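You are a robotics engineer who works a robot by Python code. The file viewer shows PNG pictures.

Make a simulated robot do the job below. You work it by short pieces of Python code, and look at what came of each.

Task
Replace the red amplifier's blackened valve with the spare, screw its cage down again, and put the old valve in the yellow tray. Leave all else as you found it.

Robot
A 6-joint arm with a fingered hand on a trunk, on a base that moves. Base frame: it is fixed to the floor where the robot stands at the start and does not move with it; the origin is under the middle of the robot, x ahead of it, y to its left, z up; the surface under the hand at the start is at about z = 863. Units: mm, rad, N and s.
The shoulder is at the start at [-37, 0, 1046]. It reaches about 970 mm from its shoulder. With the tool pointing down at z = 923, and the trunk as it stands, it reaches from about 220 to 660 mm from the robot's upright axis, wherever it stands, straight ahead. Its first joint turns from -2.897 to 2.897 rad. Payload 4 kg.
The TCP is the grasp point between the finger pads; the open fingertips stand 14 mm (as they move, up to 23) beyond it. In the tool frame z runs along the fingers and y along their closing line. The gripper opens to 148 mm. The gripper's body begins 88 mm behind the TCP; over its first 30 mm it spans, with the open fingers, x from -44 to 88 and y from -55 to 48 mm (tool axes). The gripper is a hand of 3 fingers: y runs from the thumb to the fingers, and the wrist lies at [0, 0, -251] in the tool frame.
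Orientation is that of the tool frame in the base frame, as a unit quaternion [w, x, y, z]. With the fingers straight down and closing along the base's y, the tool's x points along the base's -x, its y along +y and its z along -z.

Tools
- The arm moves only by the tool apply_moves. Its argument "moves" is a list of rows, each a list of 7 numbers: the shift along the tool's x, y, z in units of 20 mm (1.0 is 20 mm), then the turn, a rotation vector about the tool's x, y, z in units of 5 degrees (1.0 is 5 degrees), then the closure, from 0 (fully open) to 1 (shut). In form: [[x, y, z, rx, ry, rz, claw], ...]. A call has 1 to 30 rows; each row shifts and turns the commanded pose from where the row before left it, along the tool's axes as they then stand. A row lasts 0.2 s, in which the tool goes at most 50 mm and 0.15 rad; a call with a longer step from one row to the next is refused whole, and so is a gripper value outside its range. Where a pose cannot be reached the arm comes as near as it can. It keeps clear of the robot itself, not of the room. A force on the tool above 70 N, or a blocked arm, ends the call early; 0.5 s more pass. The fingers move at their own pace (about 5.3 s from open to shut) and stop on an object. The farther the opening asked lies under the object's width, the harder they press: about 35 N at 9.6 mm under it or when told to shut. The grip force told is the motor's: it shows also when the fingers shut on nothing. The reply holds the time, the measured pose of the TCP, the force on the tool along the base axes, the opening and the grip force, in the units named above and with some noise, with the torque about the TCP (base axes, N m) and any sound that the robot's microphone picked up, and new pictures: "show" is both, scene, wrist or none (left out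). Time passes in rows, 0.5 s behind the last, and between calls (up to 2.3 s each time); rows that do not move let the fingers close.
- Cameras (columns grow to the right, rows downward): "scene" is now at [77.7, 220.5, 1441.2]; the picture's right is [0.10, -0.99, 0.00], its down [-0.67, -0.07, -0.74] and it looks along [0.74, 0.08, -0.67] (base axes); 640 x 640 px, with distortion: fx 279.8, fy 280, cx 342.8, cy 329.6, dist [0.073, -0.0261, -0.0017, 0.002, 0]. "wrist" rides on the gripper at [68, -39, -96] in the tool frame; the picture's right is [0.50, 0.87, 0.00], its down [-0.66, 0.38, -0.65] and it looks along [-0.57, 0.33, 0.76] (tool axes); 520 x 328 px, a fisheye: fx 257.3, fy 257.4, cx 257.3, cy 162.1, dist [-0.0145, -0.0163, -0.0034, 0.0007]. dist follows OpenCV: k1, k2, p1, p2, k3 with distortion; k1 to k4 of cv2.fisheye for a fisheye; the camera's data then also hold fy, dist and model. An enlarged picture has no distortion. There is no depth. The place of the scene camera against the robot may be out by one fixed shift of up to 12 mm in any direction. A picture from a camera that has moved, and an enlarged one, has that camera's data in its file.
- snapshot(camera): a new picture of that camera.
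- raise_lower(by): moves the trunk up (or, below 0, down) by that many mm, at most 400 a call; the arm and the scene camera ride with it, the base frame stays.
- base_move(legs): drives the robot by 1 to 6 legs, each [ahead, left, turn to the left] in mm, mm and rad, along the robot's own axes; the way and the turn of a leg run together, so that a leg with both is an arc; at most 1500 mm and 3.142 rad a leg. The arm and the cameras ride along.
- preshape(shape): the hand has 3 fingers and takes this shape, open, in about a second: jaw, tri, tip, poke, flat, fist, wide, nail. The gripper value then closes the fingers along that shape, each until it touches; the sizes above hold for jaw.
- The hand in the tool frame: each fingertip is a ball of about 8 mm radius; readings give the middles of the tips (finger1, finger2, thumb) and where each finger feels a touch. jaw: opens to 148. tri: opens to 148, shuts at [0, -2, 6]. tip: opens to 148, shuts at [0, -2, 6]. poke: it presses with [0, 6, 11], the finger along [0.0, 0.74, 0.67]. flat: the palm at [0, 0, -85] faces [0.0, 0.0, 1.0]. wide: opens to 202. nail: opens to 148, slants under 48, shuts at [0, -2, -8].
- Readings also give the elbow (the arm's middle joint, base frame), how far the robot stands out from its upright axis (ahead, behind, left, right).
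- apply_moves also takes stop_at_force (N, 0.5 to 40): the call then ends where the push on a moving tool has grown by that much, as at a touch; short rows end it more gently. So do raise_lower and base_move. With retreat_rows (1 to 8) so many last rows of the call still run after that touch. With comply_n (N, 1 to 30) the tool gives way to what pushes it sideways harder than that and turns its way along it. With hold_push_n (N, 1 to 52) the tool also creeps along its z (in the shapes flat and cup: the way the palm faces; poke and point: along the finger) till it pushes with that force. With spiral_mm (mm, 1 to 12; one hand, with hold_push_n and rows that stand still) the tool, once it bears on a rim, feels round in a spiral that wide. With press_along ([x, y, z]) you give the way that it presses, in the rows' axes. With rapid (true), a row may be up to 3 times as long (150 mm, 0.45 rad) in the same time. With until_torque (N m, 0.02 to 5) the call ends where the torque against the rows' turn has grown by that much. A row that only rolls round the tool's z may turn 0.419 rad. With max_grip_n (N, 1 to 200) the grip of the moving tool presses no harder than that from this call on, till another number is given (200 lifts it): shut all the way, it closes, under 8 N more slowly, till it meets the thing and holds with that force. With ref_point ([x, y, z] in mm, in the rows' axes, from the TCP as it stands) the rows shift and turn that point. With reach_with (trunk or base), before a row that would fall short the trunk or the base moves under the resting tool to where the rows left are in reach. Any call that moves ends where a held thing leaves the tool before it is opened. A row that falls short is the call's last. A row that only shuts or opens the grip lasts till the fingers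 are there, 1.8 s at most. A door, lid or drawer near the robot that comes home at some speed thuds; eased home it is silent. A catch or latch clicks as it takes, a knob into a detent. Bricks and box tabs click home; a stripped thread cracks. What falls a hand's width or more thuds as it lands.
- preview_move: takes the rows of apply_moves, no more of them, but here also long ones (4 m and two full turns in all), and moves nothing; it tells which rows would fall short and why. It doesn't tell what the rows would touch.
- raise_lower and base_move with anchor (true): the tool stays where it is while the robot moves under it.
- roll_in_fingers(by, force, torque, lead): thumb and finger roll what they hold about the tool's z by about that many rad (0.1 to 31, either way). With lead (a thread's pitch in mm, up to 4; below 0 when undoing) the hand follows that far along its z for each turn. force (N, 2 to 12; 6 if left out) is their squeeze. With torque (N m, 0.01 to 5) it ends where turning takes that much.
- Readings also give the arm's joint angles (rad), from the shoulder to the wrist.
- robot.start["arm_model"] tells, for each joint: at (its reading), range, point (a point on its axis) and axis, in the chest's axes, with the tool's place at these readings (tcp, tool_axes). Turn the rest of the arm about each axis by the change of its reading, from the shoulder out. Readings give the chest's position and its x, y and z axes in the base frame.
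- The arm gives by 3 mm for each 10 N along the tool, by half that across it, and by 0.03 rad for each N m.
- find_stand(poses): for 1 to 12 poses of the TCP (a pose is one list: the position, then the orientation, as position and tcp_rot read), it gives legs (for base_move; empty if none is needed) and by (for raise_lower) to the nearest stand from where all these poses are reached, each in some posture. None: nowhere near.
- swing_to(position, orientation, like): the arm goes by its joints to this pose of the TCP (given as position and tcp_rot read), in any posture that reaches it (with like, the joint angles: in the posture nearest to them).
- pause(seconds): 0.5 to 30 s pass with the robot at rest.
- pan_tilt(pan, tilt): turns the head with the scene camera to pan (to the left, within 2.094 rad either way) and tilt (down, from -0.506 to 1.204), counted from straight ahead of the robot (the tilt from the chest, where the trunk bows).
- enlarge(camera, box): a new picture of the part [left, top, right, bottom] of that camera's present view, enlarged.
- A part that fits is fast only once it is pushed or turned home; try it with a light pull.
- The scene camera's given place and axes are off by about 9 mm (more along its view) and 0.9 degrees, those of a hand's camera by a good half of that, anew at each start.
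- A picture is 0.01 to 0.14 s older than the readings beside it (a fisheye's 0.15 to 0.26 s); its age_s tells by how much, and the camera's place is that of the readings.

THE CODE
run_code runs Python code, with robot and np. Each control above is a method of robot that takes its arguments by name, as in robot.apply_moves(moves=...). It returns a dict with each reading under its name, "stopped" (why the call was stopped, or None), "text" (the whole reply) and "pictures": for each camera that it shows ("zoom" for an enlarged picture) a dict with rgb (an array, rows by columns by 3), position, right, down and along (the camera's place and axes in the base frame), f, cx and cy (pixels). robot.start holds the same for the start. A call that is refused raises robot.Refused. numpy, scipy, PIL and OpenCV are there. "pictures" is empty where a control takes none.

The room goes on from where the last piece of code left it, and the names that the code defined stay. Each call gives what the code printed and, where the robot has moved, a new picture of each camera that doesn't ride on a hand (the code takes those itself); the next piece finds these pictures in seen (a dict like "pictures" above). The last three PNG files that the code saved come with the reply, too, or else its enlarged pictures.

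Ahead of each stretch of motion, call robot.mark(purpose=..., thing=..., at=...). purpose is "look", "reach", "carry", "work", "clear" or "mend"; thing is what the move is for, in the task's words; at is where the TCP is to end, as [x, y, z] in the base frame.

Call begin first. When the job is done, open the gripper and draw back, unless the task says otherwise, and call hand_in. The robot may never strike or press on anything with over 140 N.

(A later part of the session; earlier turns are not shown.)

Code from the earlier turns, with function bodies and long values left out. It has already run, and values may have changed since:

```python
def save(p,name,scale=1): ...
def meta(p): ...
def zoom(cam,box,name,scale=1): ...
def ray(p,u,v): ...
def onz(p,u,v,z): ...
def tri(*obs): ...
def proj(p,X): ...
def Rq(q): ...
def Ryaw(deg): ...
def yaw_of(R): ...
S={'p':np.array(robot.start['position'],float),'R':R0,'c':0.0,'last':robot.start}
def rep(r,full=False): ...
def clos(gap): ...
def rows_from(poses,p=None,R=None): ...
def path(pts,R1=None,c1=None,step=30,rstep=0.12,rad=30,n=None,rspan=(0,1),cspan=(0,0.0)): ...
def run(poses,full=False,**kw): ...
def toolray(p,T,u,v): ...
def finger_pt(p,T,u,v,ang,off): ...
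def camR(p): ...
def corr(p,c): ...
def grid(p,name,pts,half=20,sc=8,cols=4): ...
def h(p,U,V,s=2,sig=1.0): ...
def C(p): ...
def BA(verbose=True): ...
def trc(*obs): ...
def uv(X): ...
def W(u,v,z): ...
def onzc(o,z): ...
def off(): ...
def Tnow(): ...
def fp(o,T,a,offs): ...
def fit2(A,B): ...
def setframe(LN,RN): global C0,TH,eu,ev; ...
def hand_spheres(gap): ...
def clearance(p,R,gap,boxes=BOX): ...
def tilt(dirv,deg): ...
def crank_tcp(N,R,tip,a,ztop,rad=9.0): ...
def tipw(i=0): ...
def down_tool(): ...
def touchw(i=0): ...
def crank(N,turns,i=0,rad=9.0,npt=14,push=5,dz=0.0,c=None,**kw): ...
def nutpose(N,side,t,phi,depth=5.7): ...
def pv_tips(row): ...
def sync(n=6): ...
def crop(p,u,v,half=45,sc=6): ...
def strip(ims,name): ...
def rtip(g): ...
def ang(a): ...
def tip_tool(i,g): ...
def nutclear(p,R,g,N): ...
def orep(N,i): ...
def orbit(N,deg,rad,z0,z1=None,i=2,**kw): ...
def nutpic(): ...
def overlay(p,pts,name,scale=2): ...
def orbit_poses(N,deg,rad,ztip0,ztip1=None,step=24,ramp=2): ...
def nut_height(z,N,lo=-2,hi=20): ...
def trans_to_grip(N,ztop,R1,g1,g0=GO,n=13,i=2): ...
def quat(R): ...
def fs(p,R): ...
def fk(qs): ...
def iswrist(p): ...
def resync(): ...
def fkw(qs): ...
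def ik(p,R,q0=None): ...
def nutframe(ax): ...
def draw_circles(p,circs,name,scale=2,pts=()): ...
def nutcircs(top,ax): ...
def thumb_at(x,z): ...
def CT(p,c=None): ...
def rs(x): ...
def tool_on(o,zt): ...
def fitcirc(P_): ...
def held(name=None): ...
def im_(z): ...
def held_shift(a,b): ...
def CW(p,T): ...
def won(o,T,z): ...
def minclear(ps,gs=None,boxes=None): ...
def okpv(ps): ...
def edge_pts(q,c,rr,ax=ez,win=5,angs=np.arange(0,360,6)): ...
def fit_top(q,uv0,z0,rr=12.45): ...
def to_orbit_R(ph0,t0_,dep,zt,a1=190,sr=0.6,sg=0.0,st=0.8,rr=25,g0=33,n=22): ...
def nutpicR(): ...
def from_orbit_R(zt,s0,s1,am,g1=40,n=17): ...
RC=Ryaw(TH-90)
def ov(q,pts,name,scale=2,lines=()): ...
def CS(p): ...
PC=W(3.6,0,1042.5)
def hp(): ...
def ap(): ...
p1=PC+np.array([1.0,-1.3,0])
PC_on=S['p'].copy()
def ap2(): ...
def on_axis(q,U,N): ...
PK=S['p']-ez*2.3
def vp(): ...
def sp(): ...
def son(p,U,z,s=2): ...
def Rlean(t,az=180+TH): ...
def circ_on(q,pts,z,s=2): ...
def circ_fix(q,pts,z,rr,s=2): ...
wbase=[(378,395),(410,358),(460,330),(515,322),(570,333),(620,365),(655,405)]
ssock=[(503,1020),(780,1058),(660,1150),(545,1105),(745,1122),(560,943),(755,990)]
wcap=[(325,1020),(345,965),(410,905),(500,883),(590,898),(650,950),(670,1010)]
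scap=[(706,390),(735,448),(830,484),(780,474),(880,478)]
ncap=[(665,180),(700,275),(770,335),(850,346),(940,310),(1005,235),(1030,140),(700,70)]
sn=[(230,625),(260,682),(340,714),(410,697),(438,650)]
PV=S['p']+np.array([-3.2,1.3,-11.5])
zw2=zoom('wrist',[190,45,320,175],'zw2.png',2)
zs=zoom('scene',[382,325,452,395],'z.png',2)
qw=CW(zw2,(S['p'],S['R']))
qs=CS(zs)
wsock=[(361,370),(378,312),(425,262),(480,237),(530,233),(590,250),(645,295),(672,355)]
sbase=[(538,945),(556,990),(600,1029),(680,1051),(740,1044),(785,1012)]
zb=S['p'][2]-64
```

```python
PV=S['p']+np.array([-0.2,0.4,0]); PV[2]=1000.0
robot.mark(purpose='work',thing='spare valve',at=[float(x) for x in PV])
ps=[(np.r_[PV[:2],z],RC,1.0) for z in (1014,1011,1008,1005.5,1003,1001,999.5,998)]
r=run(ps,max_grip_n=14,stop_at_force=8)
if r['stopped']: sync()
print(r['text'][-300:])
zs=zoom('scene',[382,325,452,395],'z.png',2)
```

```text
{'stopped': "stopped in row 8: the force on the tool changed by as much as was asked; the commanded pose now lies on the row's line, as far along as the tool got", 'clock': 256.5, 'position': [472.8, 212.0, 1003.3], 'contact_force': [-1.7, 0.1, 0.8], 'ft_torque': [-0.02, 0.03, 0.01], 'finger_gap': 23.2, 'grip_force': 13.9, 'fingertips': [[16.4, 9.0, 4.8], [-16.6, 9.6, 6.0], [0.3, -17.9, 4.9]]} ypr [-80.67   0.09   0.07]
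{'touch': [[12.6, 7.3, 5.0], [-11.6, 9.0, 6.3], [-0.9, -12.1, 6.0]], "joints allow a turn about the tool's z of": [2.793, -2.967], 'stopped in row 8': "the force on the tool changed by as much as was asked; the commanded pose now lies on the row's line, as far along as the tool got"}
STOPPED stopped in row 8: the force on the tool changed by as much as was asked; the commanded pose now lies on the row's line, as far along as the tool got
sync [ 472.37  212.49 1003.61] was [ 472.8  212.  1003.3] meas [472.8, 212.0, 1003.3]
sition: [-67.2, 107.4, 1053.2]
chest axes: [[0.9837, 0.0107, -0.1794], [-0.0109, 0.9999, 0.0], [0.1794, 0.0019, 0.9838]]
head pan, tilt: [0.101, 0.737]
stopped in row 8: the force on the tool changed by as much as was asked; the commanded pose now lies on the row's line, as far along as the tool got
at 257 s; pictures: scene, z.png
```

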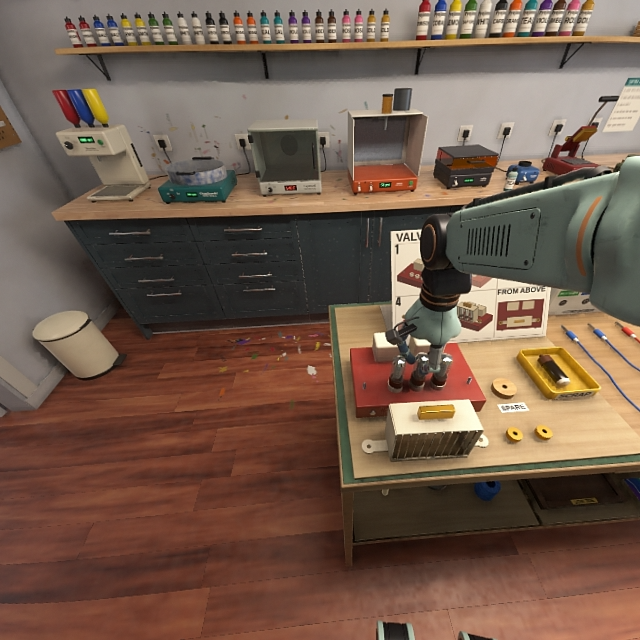

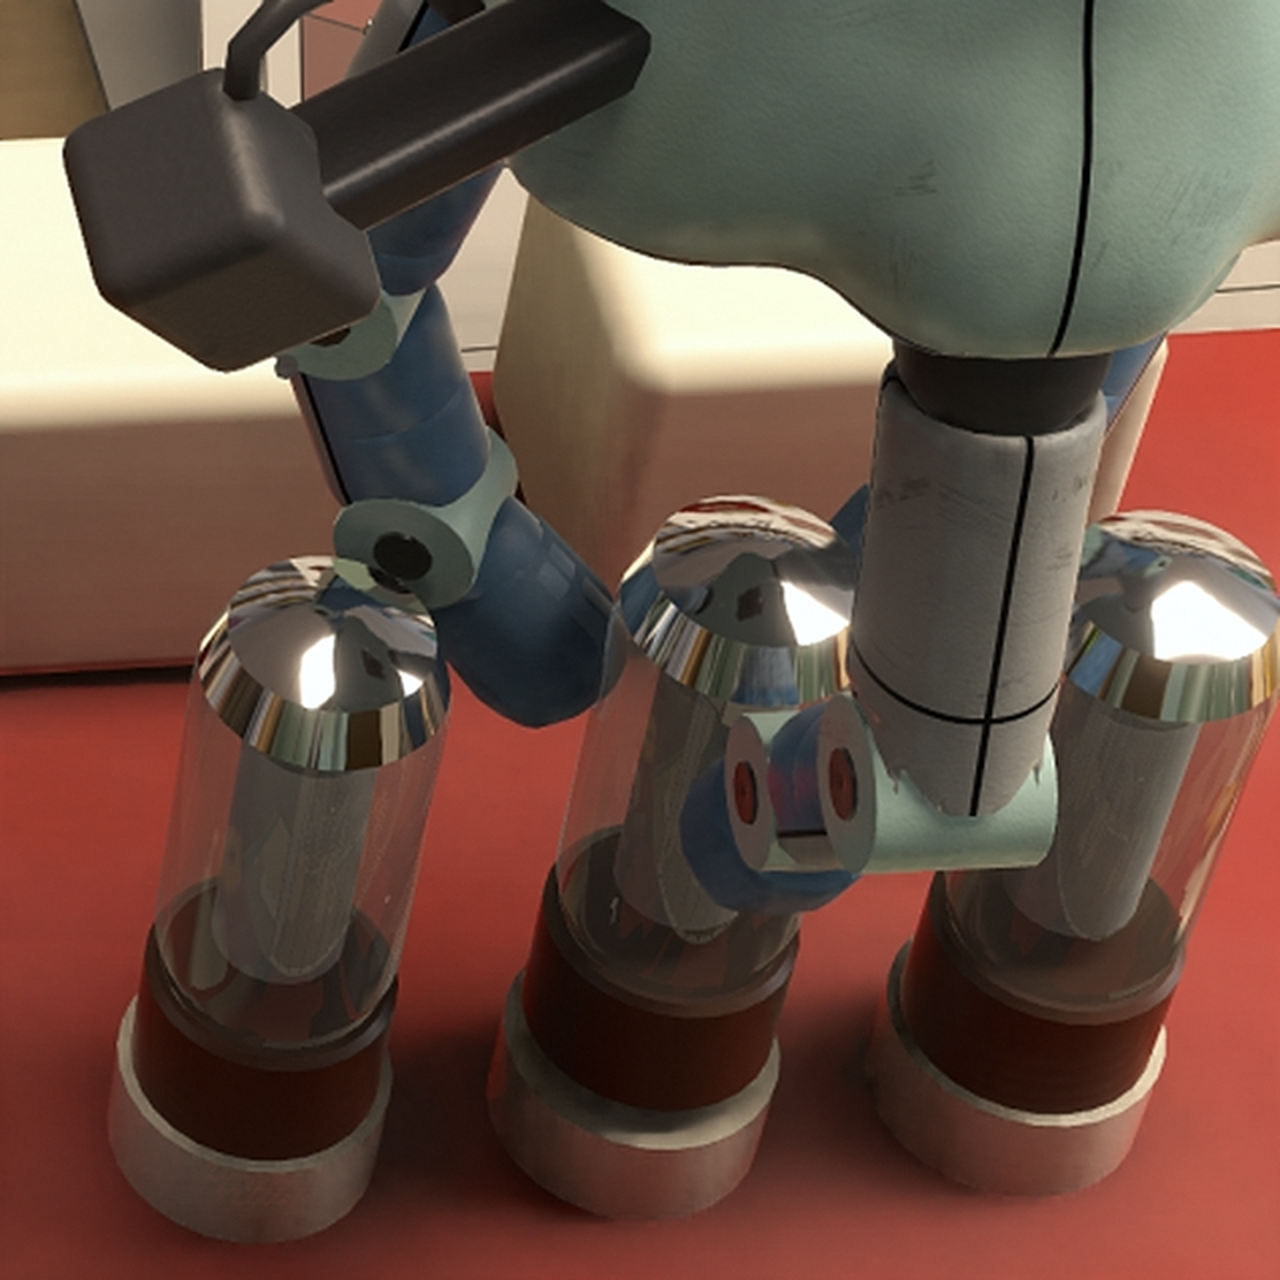

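```python
PV=S['p'].copy()
ps=[(np.r_[PV[:2],z],RC,1.0) for z in (1001.5,999.5,998,996.5,995,994,993)]
r=run(ps,max_grip_n=20,stop_at_force=22)
if r['stopped']: sync()
print([l for l in r['text'].split('\n') if 'sound' in l.lower() or 'hear' in l.lower() or 'click' in l.lower()])
zs=zoom('scene',[382,325,452,395],'z.png',2)
```

```text
{'stopped': None, 'clock': 258.2, 'position': [471.4, 212.1, 998.1], 'contact_force': [-0.6, 0.9, 12.7], 'ft_torque': [-0.01, -0.04, -0.02], 'finger_gap': 24.0, 'grip_force': 19.4, 'fingertips': [[16.4, 9.0, 4.8], [-17.1, 9.7, 5.1], [0.0, -17.7, 5.0]]} ypr [-80.51   0.    -0.  ]
{'touch': [[11.9, 5.8, 5.3], [-13.5, 8.7, 5.4], [-1.4, -12.0, 4.8]], "joints allow a turn about the tool's z of": [2.793, -2.967], 'heard': 'snap'}
['heard: snap']
at 258 s; pictures: scene, z.png
```

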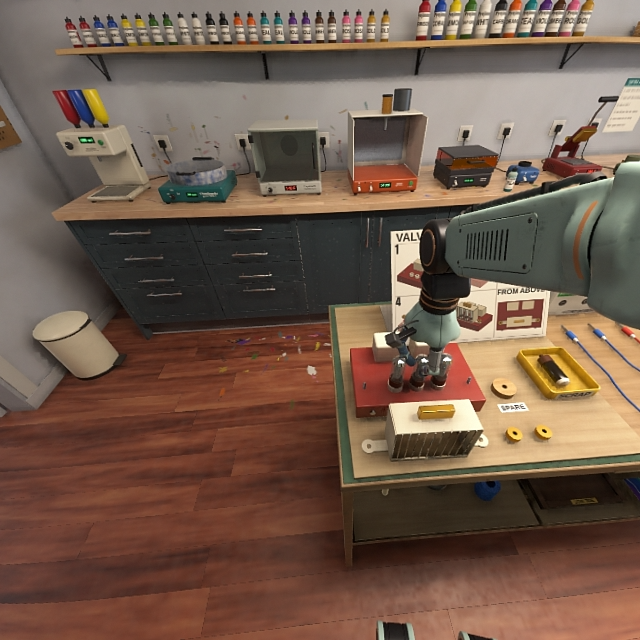

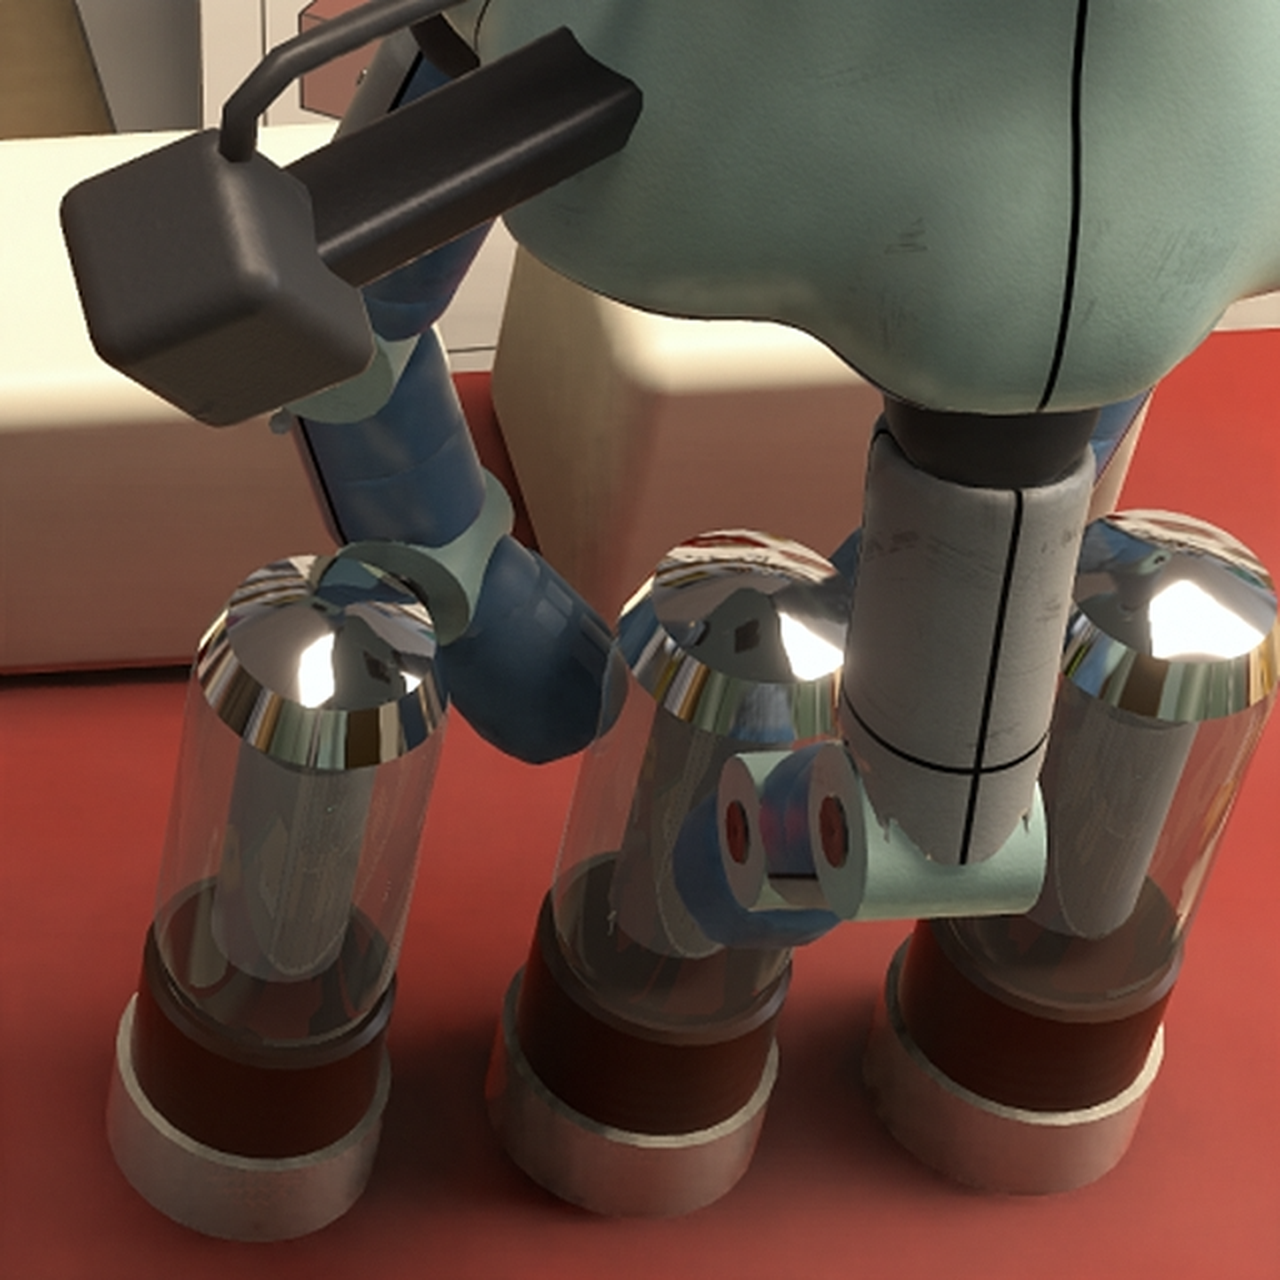

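```python
ps=[(np.r_[PV[:2],z],RC,1.0) for z in (995.5,997.5,999,999,999,999)]
r=run(ps,max_grip_n=14)
zs=zoom('scene',[382,325,452,395],'z.png',1)
```

```text
{'stopped': None, 'clock': 259.5, 'position': [472.0, 212.5, 1000.1], 'contact_force': [-0.2, -1.4, 2.7], 'ft_torque': [0.0, -0.05, 0.03], 'finger_gap': 23.7, 'grip_force': 13.8, 'fingertips': [[16.4, 9.0, 4.8], [-16.9, 10.0, 6.3], [0.5, -17.5, 4.7]]} ypr [-80.59   0.16  -0.01]
{'mean force': [0.48, -0.84, 3.02], 'touch': [[12.1, 7.2, 5.3], [-13.2, 8.3, 6.0], [-1.4, -13.1, 4.5]], "joints allow a turn about the tool's z of": [2.793, -2.967]}
at 260 s; pictures: scene, z.png
```

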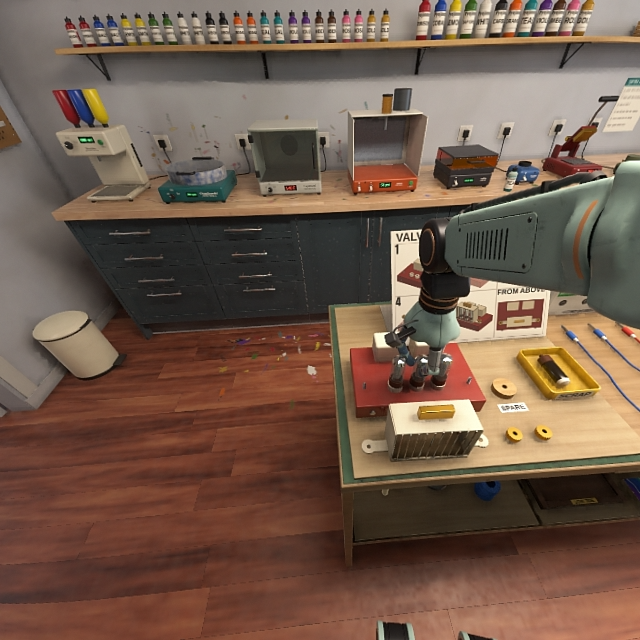

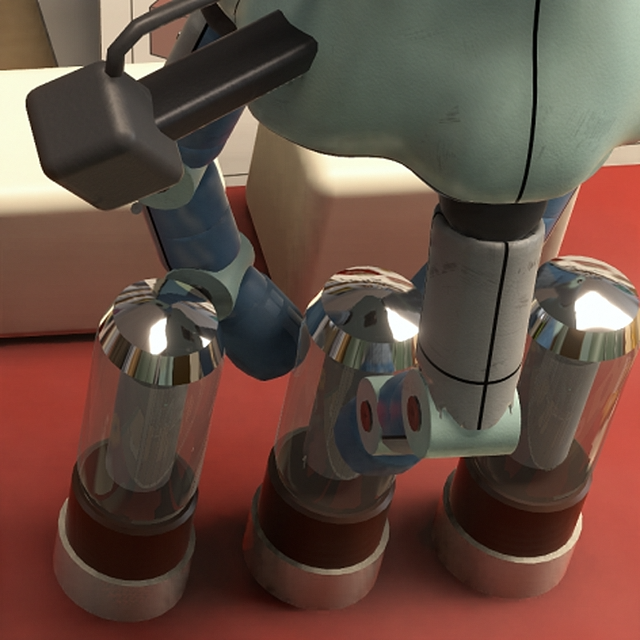

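```python
ps=[(np.r_[PV[:2],z],RC,1.0) for z in (1001,1002.4,1002.4,1002.4,1002.4)]
r=run(ps,max_grip_n=14)
zs=zoom('scene',[382,325,452,395],'z.png',1)
```

```text
{'stopped': None, 'clock': 260.6, 'position': [471.9, 212.9, 999.6], 'contact_force': [0.0, -0.4, -5.9], 'ft_torque': [-0.04, -0.04, 0.01], 'finger_gap': 23.6, 'grip_force': 13.6, 'fingertips': [[16.4, 9.0, 4.8], [-18.4, 9.6, 5.1], [0.5, -17.5, 4.7]]} ypr [-80.59   0.16  -0.01]
{'mean force': [0.11, -0.16, -4.84], 'touch': [[12.2, 7.2, 4.9], [-13.3, 8.1, 5.9], [-1.4, -13.3, 5.3]], "joints allow a turn about the tool's z of": [2.793, -2.967]}
at 261 s; pictures: scene, z.png
```

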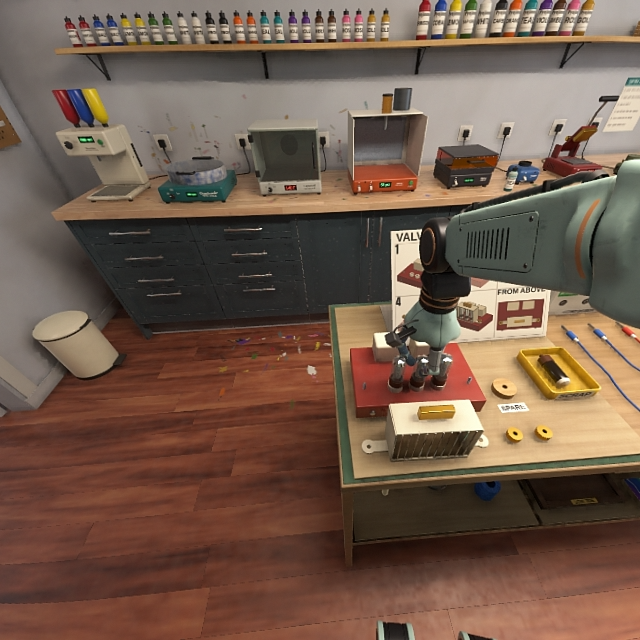

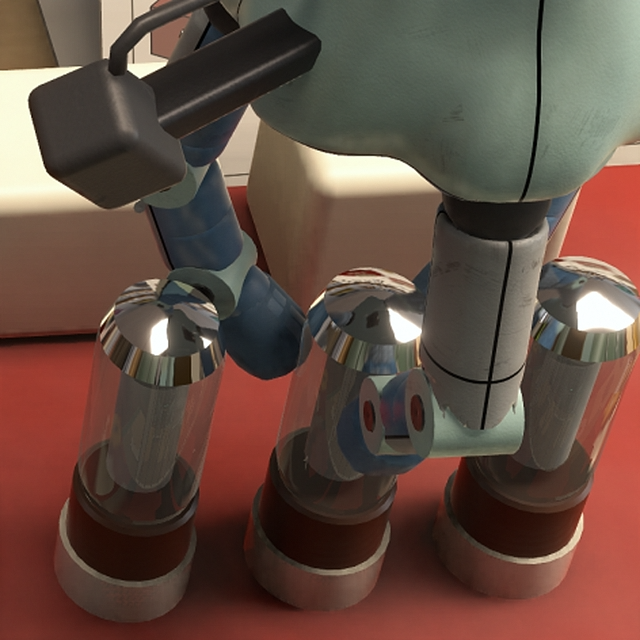

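```python
zc=zoom('scene',[355,360,495,500],'zc.png',2)
zh=zoom('scene',[408,385,464,441],'zh.png',2)
```

```text
at 261 s; pictures: zc.png, zh.png
```

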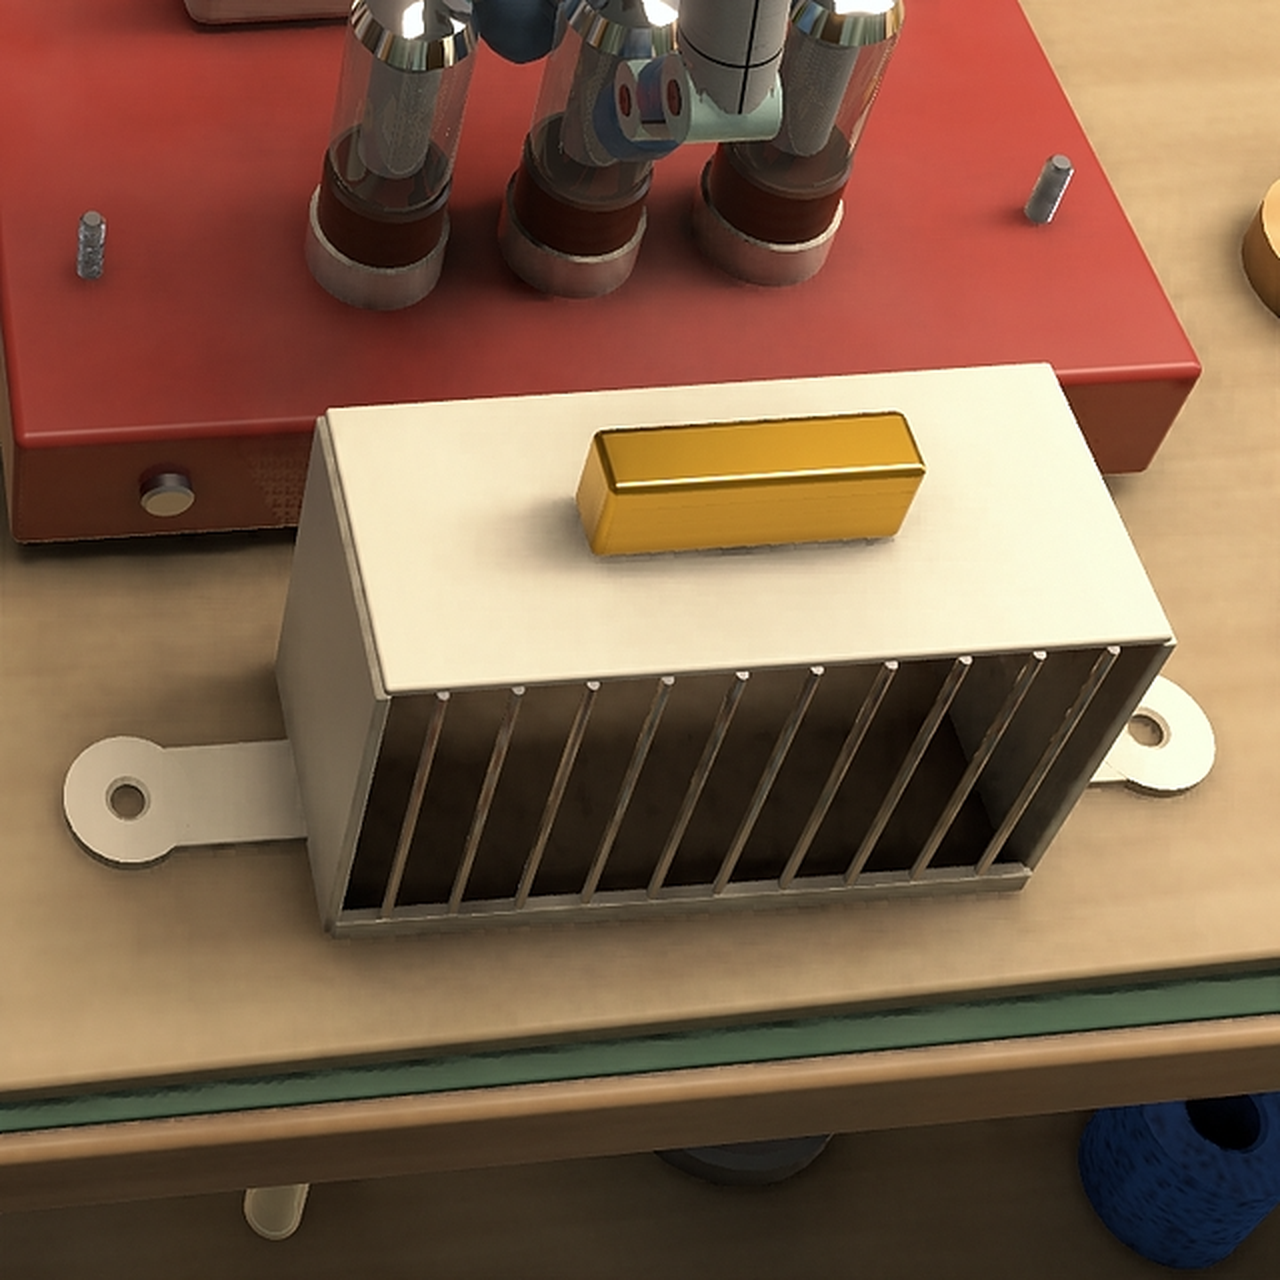

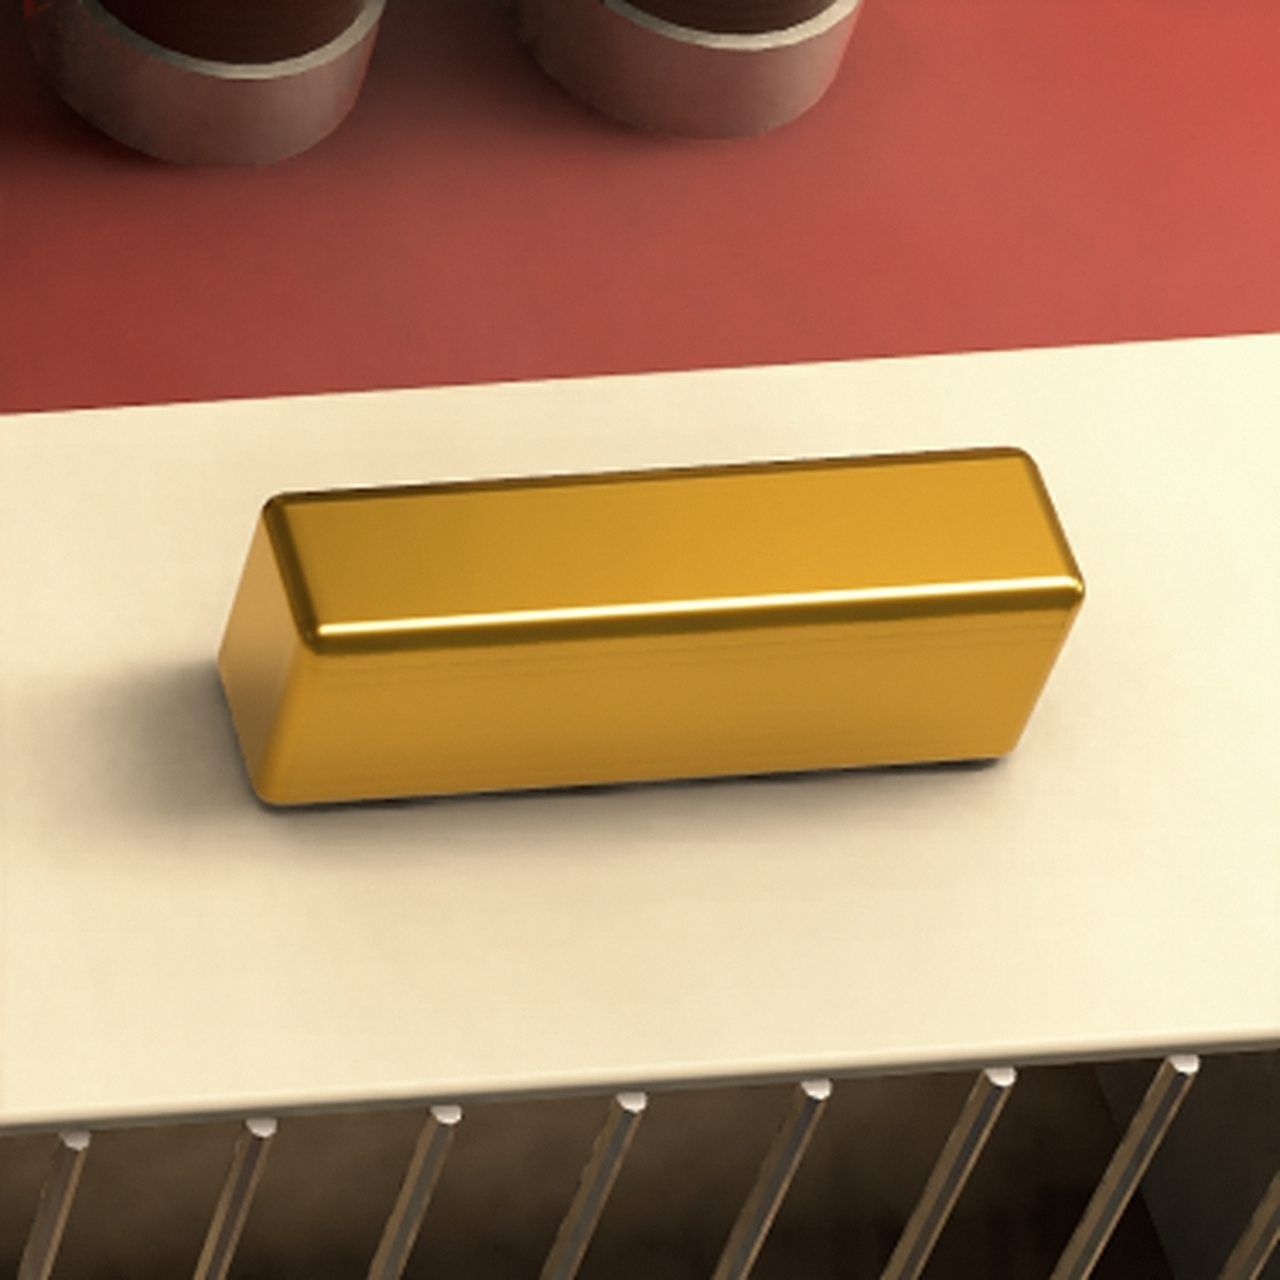

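```python
for z in (874,875,876,877):
    a=son(zc,(128,797),z); b=son(zc,(1146,728),z); print(z,a,b,(a+b)/2,np.linalg.norm(a-b),np.degrees(np.arctan2(-(a-b)[0],(a-b)[1])))
a=son(zc,(92,217),945); b=son(zc,(1060,161),945); print('studs top',a,b,(a+b)/2,np.linalg.norm(a-b),np.degrees(np.arctan2(-(a-b)[0],(a-b)[1])))
for z in (974,976):
    P_=np.array([son(zc,u,z) for u in [(326,409),(1048,363),(1171,637),(388,692)]]); print('top',z,P_.mean(0),np.round([uv(p) for p in P_],1))
for z in (996,998,1000):
    P_=np.array([son(zh,u,z) for u in [(272,495),(1028,446),(1082,585),(312,640)]]); print('handle',z,P_.mean(0),np.round([uv(p) for p in P_],1))
print(PK,uv(PK),PC,uv(PC),PC_on,p1)
```

```text
874 [354.63 306.32 874.  ] [392.83  84.13 874.  ] [373.73 195.22 874.  ] 225.44675105523302 9.75664267163075
875 [354.15 306.35 875.  ] [392.29  84.56 875.  ] [373.22 195.45 875.  ] 225.04114722801904 9.756642671630756
876 [353.68 306.38 876.  ] [391.75  84.99 876.  ] [372.72 195.68 876.  ] 224.63554340080506 9.75664267163076
877 [353.21 306.41 877.  ] [391.21  85.42 877.  ] [372.21 195.91 877.  ] 224.22993957359105 9.756642671630734
studs top [454.81 322.01 945.  ] [492.42 101.2  945.  ] [473.61 211.6  945.  ] 223.99454045451816 9.666186286609188
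top 974 [373.91 195.59 974.  ] [[ -71.2   74.9  974. ]
 [ -70.7  -72.4  974. ]
 [-130.1  -72.2  974. ]
 [-130.9   74.5  974. ]]
top 976 [372.67 196.15 976.  ] [[ -72.4   75.3  976. ]
 [ -71.9  -71.3  976. ]
 [-131.1  -71.1  976. ]
 [-131.9   75.   976. ]]
handle 996 [375.54 194.95 996.  ] [[ -93.2   29.5  996. ]
 [ -93.   -29.1  996. ]
 [-105.   -29.   996. ]
 [-105.6   29.8  996. ]]
handle 998 [374.23 195.54 998.  ] [[ -94.5   30.2  998. ]
 [ -94.2  -28.2  998. ]
 [-106.2  -28.1  998. ]
 [-106.8   30.4  998. ]]
handle 1000 [ 372.93  196.13 1000.  ] [[ -95.7   30.8 1000. ]
 [ -95.4  -27.2 1000. ]
 [-107.3  -27.1 1000. ]
 [-107.9   31.1 1000. ]]
[372.81 193.95 992.05] [-102.07   -0.24  992.05] [ 476.95  211.9  1042.5 ] [   3.6   -0.  1042.5] [ 477.95  210.6  1054.5 ] [ 477.95  210.6  1042.5 ]
at 261 s; pictures: none, as the robot has not moved
```

```python
PG=W(-98.1,2.3,990.0)
p=S['p'].copy(); p[2]=1000.5
robot.mark(purpose='clear',thing='spare valve',at=[float(p[0]),float(p[1]),1045.0])
r=run([(p,RC,clos(33))]*3)
if not r['stopped']:
    pts=[np.r_[p[:2],1056], np.r_[PG[:2],1056], np.r_[PG[:2],1018]]
    ps=path(pts,RC,clos(42),step=18,rad=20,cspan=(0.4,0.8))
    print(np.round([uv(q[0]) for q in ps],0))
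    k=next(i for i,q in enumerate(ps) if q[0][2]>1030)
    print(r['finger_gap'],r.get('touch'))
zs=zoom('scene',[382,325,452,395],'z.png',1)
```

```text
{'stopped': None, 'clock': 261.7, 'position': [473.3, 214.1, 1000.9], 'contact_force': [-0.3, -0.5, -1.0], 'ft_torque': [-0.02, -0.01, 0.0], 'finger_gap': 32.0, 'grip_force': 0.1, 'fingertips': [[20.0, 11.8, 6.0], [-20.9, 12.0, 5.9], [0.7, -22.6, 6.2]]} ypr [-80.59   0.16  -0.01]
{'mean force': [0.22, -0.05, -0.27], "joints allow a turn about the tool's z of": [2.793, -2.967]}
[[  -1.    1. 1008.]
 [  -1.    1. 1018.]
 [  -1.    1. 1031.]
 [  -2.    1. 1046.]
 [ -15.    1. 1055.]
 [ -32.    2. 1056.]
 [ -50.    2. 1056.]
 [ -67.    2. 1056.]
 [ -83.    2. 1056.]
 [ -96.    2. 1048.]
 [ -98.    2. 1036.]
 [ -98.    2. 1025.]
 [ -98.    2. 1018.]]
32.0 None
at 262 s; pictures: scene, z.png
```

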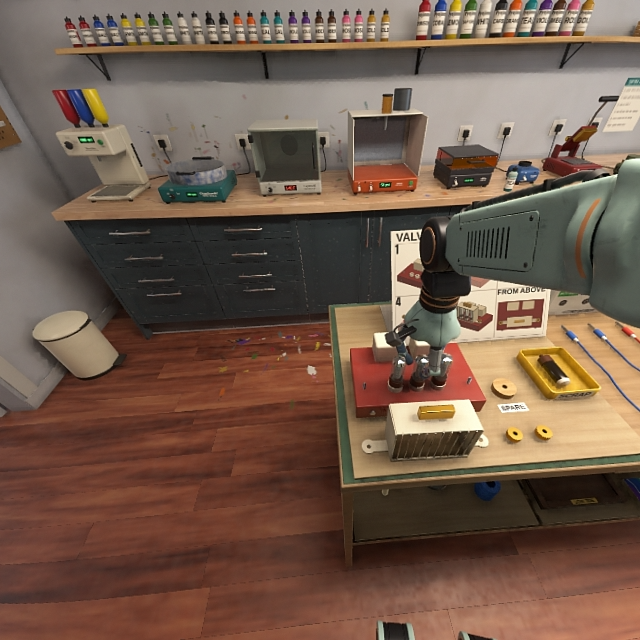

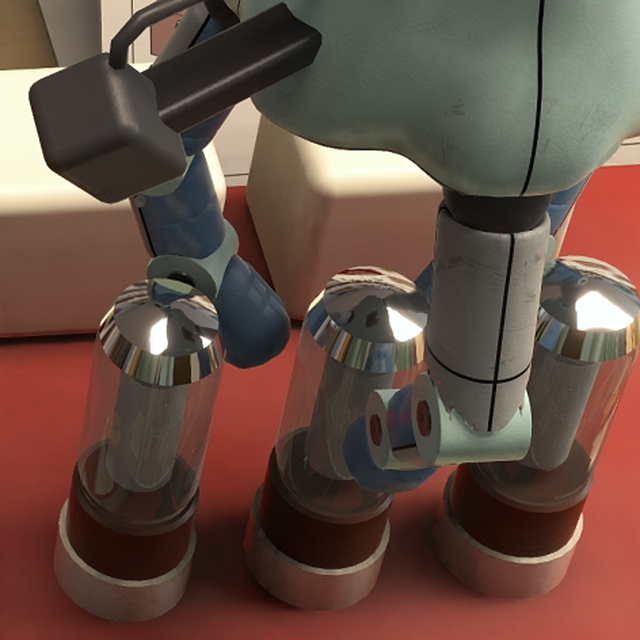

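```python
robot.mark(purpose='reach',thing='cage',at=[float(x) for x in PG])
r=run(ps,show='wrist')
save(r['pictures']['wrist'],'w.png',2)
zw=zoom('wrist',[170,50,340,220],'zw.png',2)
zs=zoom('scene',[370,330,480,440],'z.png',2)
```

```text
{'stopped': None, 'clock': 264.8, 'position': [376.6, 196.3, 1018.7], 'contact_force': [-0.1, -0.1, 0.5], 'ft_torque': [0.03, 0.01, 0.0], 'finger_gap': 42.5, 'grip_force': 0.1, 'fingertips': [[25.2, 15.6, 6.2], [-24.1, 15.3, 6.2], [0.0, -29.3, 6.6]]} ypr [-80.59   0.24  -0.1 ]
{"joints allow a turn about the tool's z of": [2.793, -2.967]}
at 265 s; pictures: scene, w.png, zw.png, z.png
```

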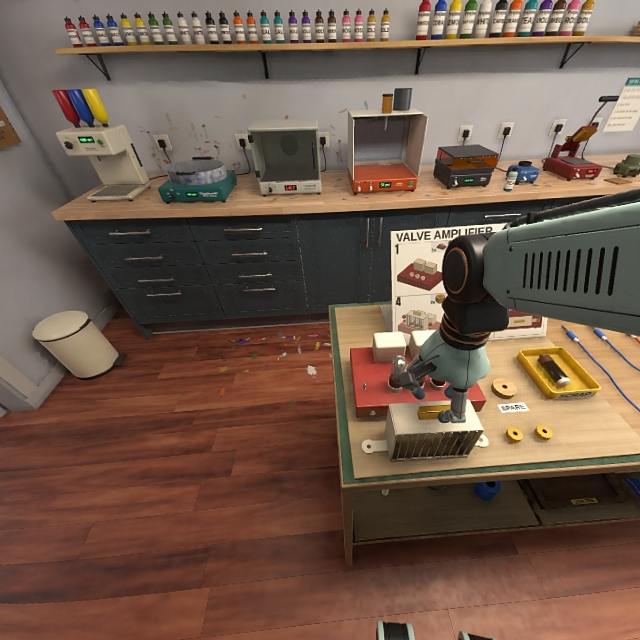

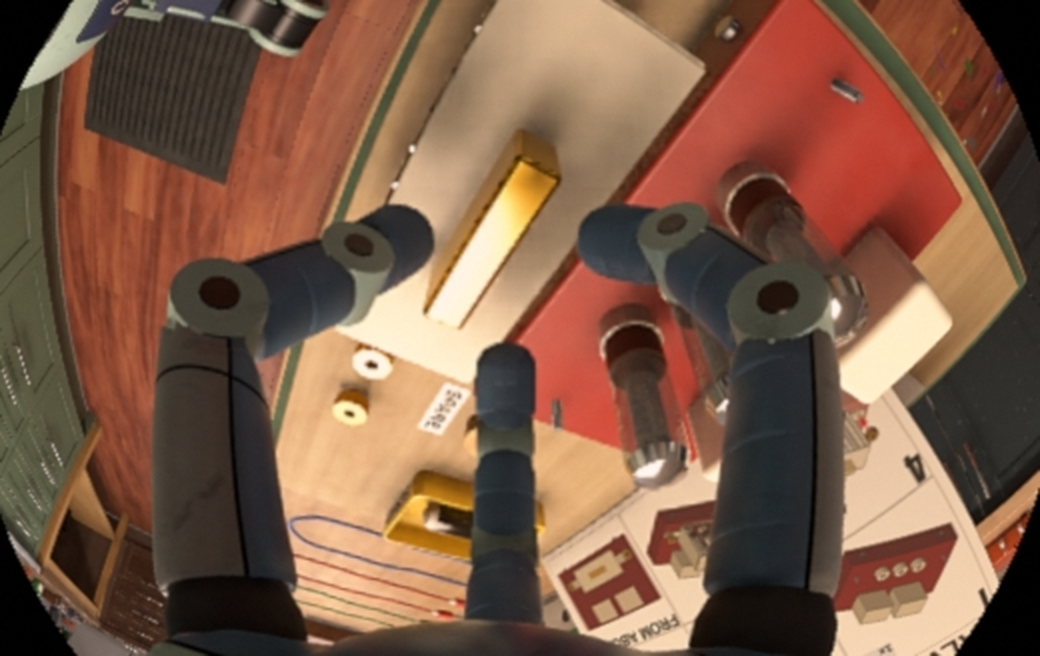

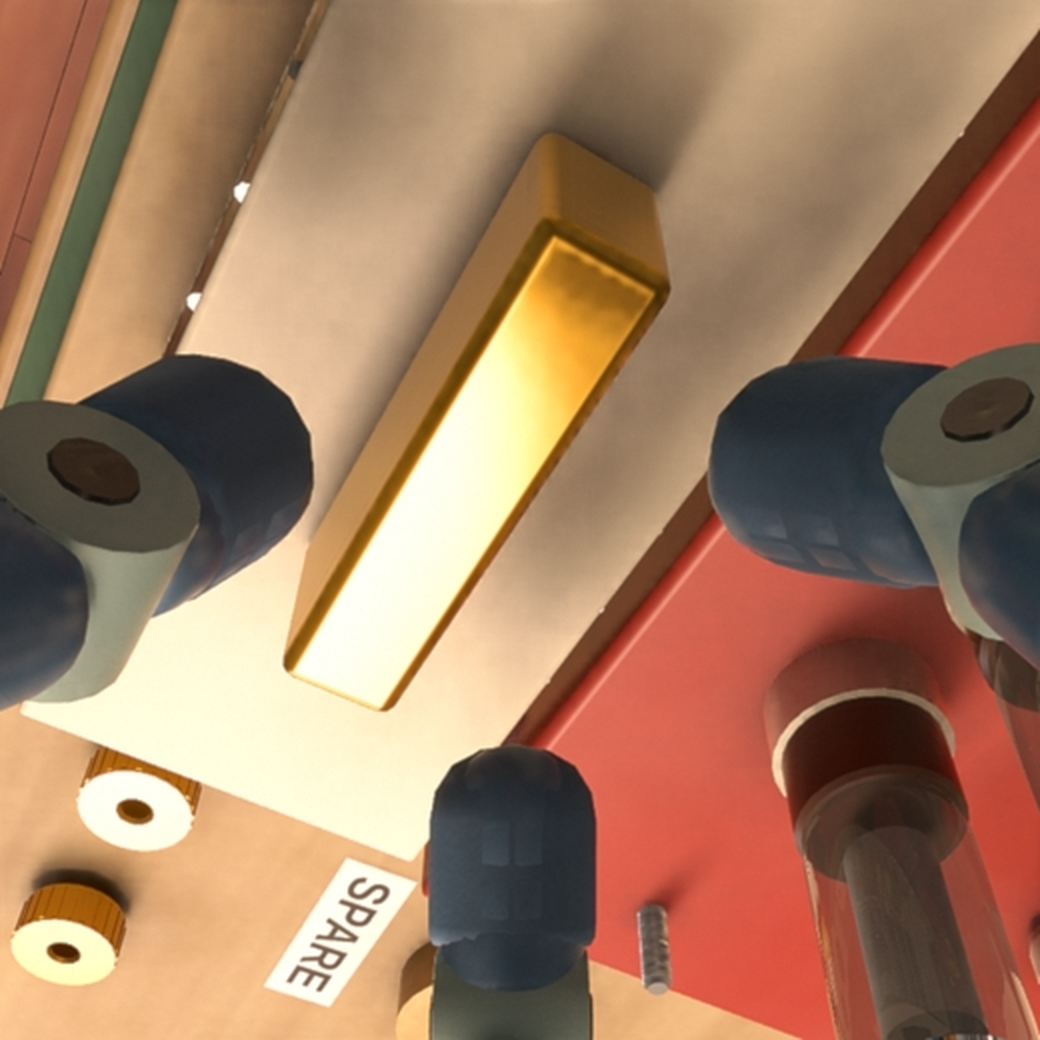

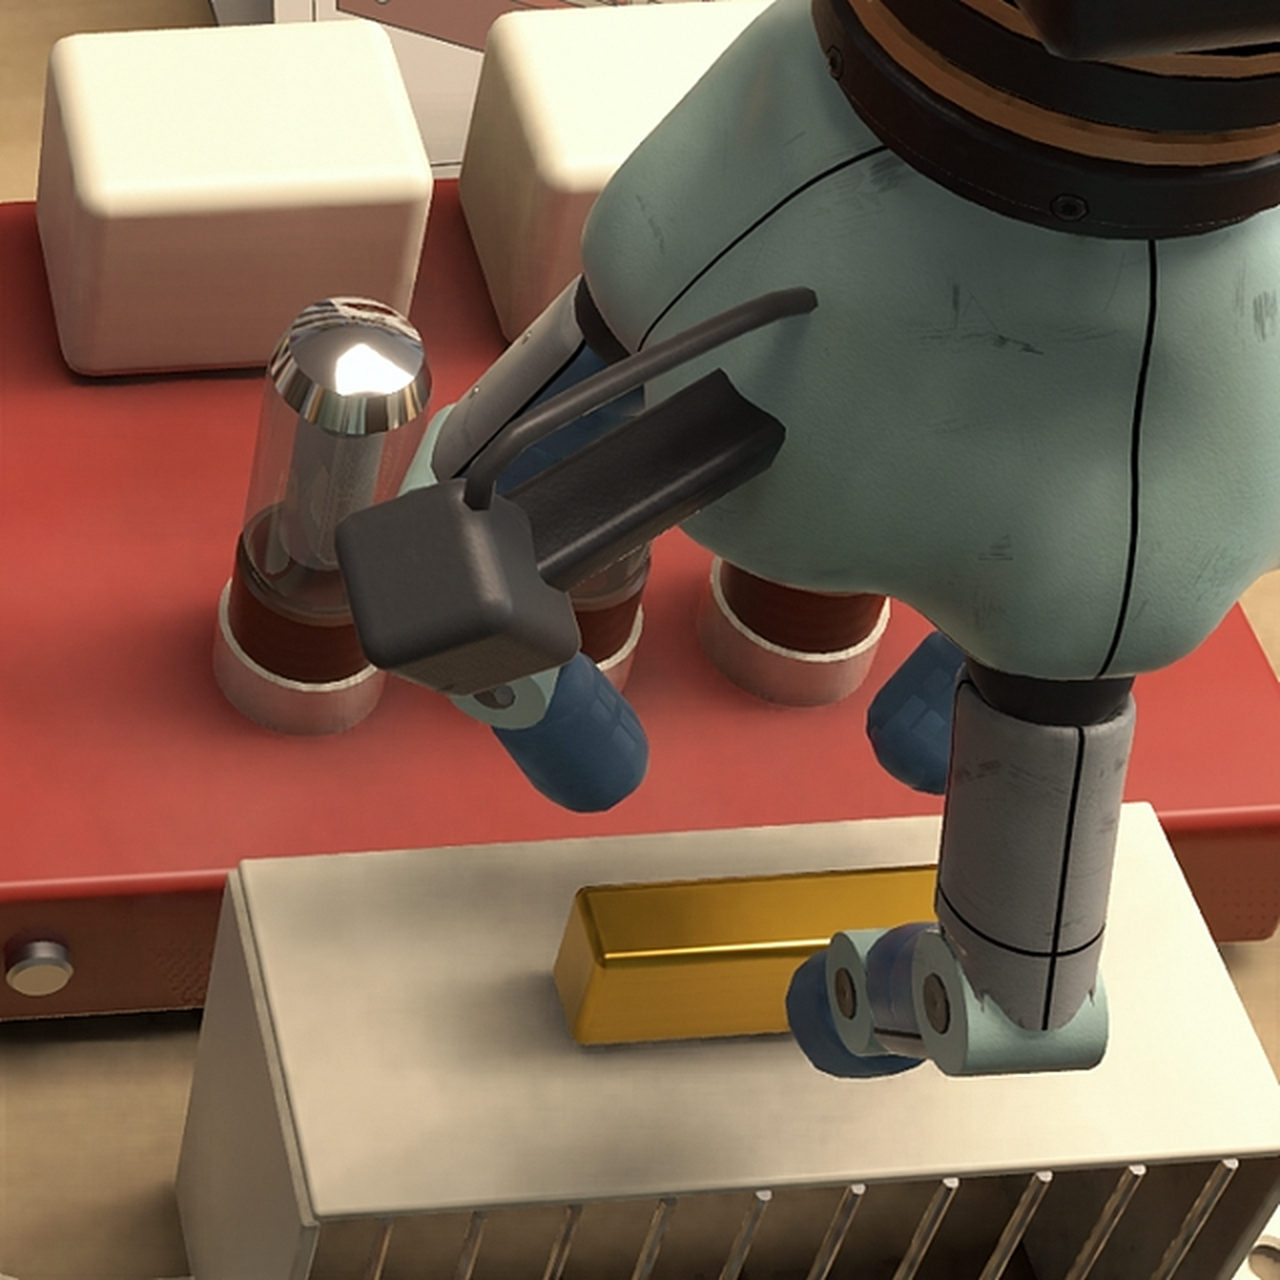

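```python
qw=CW(zw,(S['p'],S['R']))
cs=[(549,222),(668,289),(387,711),(285,668)]
for z in (996,998,1000,1002):
    P_=np.array([onz(qw,(U+0.5)/2-0.5,(V+0.5)/2-0.5,z) for U,V in cs]); U_=np.array([uv(p) for p in P_]); print(z,np.round(U_.mean(0),1),np.round(U_[:,:2],1).tolist())
print(uv(S['p']))
```

```text
996 [-103.5    0.5  996. ] [[-110.0, 29.3], [-97.7, 29.4], [-96.9, -28.3], [-109.4, -28.4]]
998 [-104.     1.7  998. ] [[-110.4, 30.0], [-98.3, 30.1], [-97.6, -26.7], [-109.8, -26.7]]
1000 [-104.6    2.8 1000. ] [[-110.8, 30.6], [-98.9, 30.8], [-98.2, -25.0], [-110.3, -25.0]]
1002 [-105.1    4.  1002. ] [[-111.2, 31.3], [-99.6, 31.4], [-98.9, -23.4], [-110.7, -23.4]]
[ -98.1    2.3 1018. ]
at 265 s; pictures: none, as the robot has not moved
```

```python
PG=W(-99.6,3.0,990.5)
r=run(path([PG],RC,clos(36),step=10),stop_at_force=5)
if not r['stopped']:
    r=run([(PG,RC,1.0)]*3,max_grip_n=8,show='wrist')
zc2=zoom('scene',[355,360,495,500],'zc.png',2)
zw=zoom('wrist',[170,70,340,240],'zw.png',1)
```

```text
{'stopped': None, 'clock': 266.2, 'position': [374.6, 197.3, 992.0], 'contact_force': [0.3, -0.3, 0.8], 'ft_torque': [-0.03, 0.01, 0.01], 'finger_gap': 35.1, 'grip_force': 0.1, 'fingertips': [[22.2, 13.8, 6.8], [-22.1, 12.2, 6.6], [0.1, -26.1, 5.4]]} ypr [-80.59   0.16  -0.01]
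{'touch': [None, [-20.9, 12.7, 15.4], None], "joints allow a turn about the tool's z of": [2.793, -2.967]}
{'stopped': None, 'clock': 268.7, 'position': [374.7, 197.0, 991.9], 'contact_force': [0.4, -0.5, 0.3], 'ft_torque': [-0.02, 0.0, 0.0], 'finger_gap': 15.0, 'grip_force': 7.7, 'fingertips': [[9.9, 6.9, 3.0], [-4.2, 7.0, 4.9], [-0.1, -17.5, 6.2]]} ypr [-80.59   0.24  -0.1 ]
{'mean force': [0.81, -0.93, 2.02], 'touch': [[9.3, 0.9, 2.1], [-3.5, 1.9, 5.0], [-0.8, -12.7, 6.0]], "joints allow a turn about the tool's z of": [2.793, -2.967]}
at 269 s; pictures: scene, zc.png, zw.png
```

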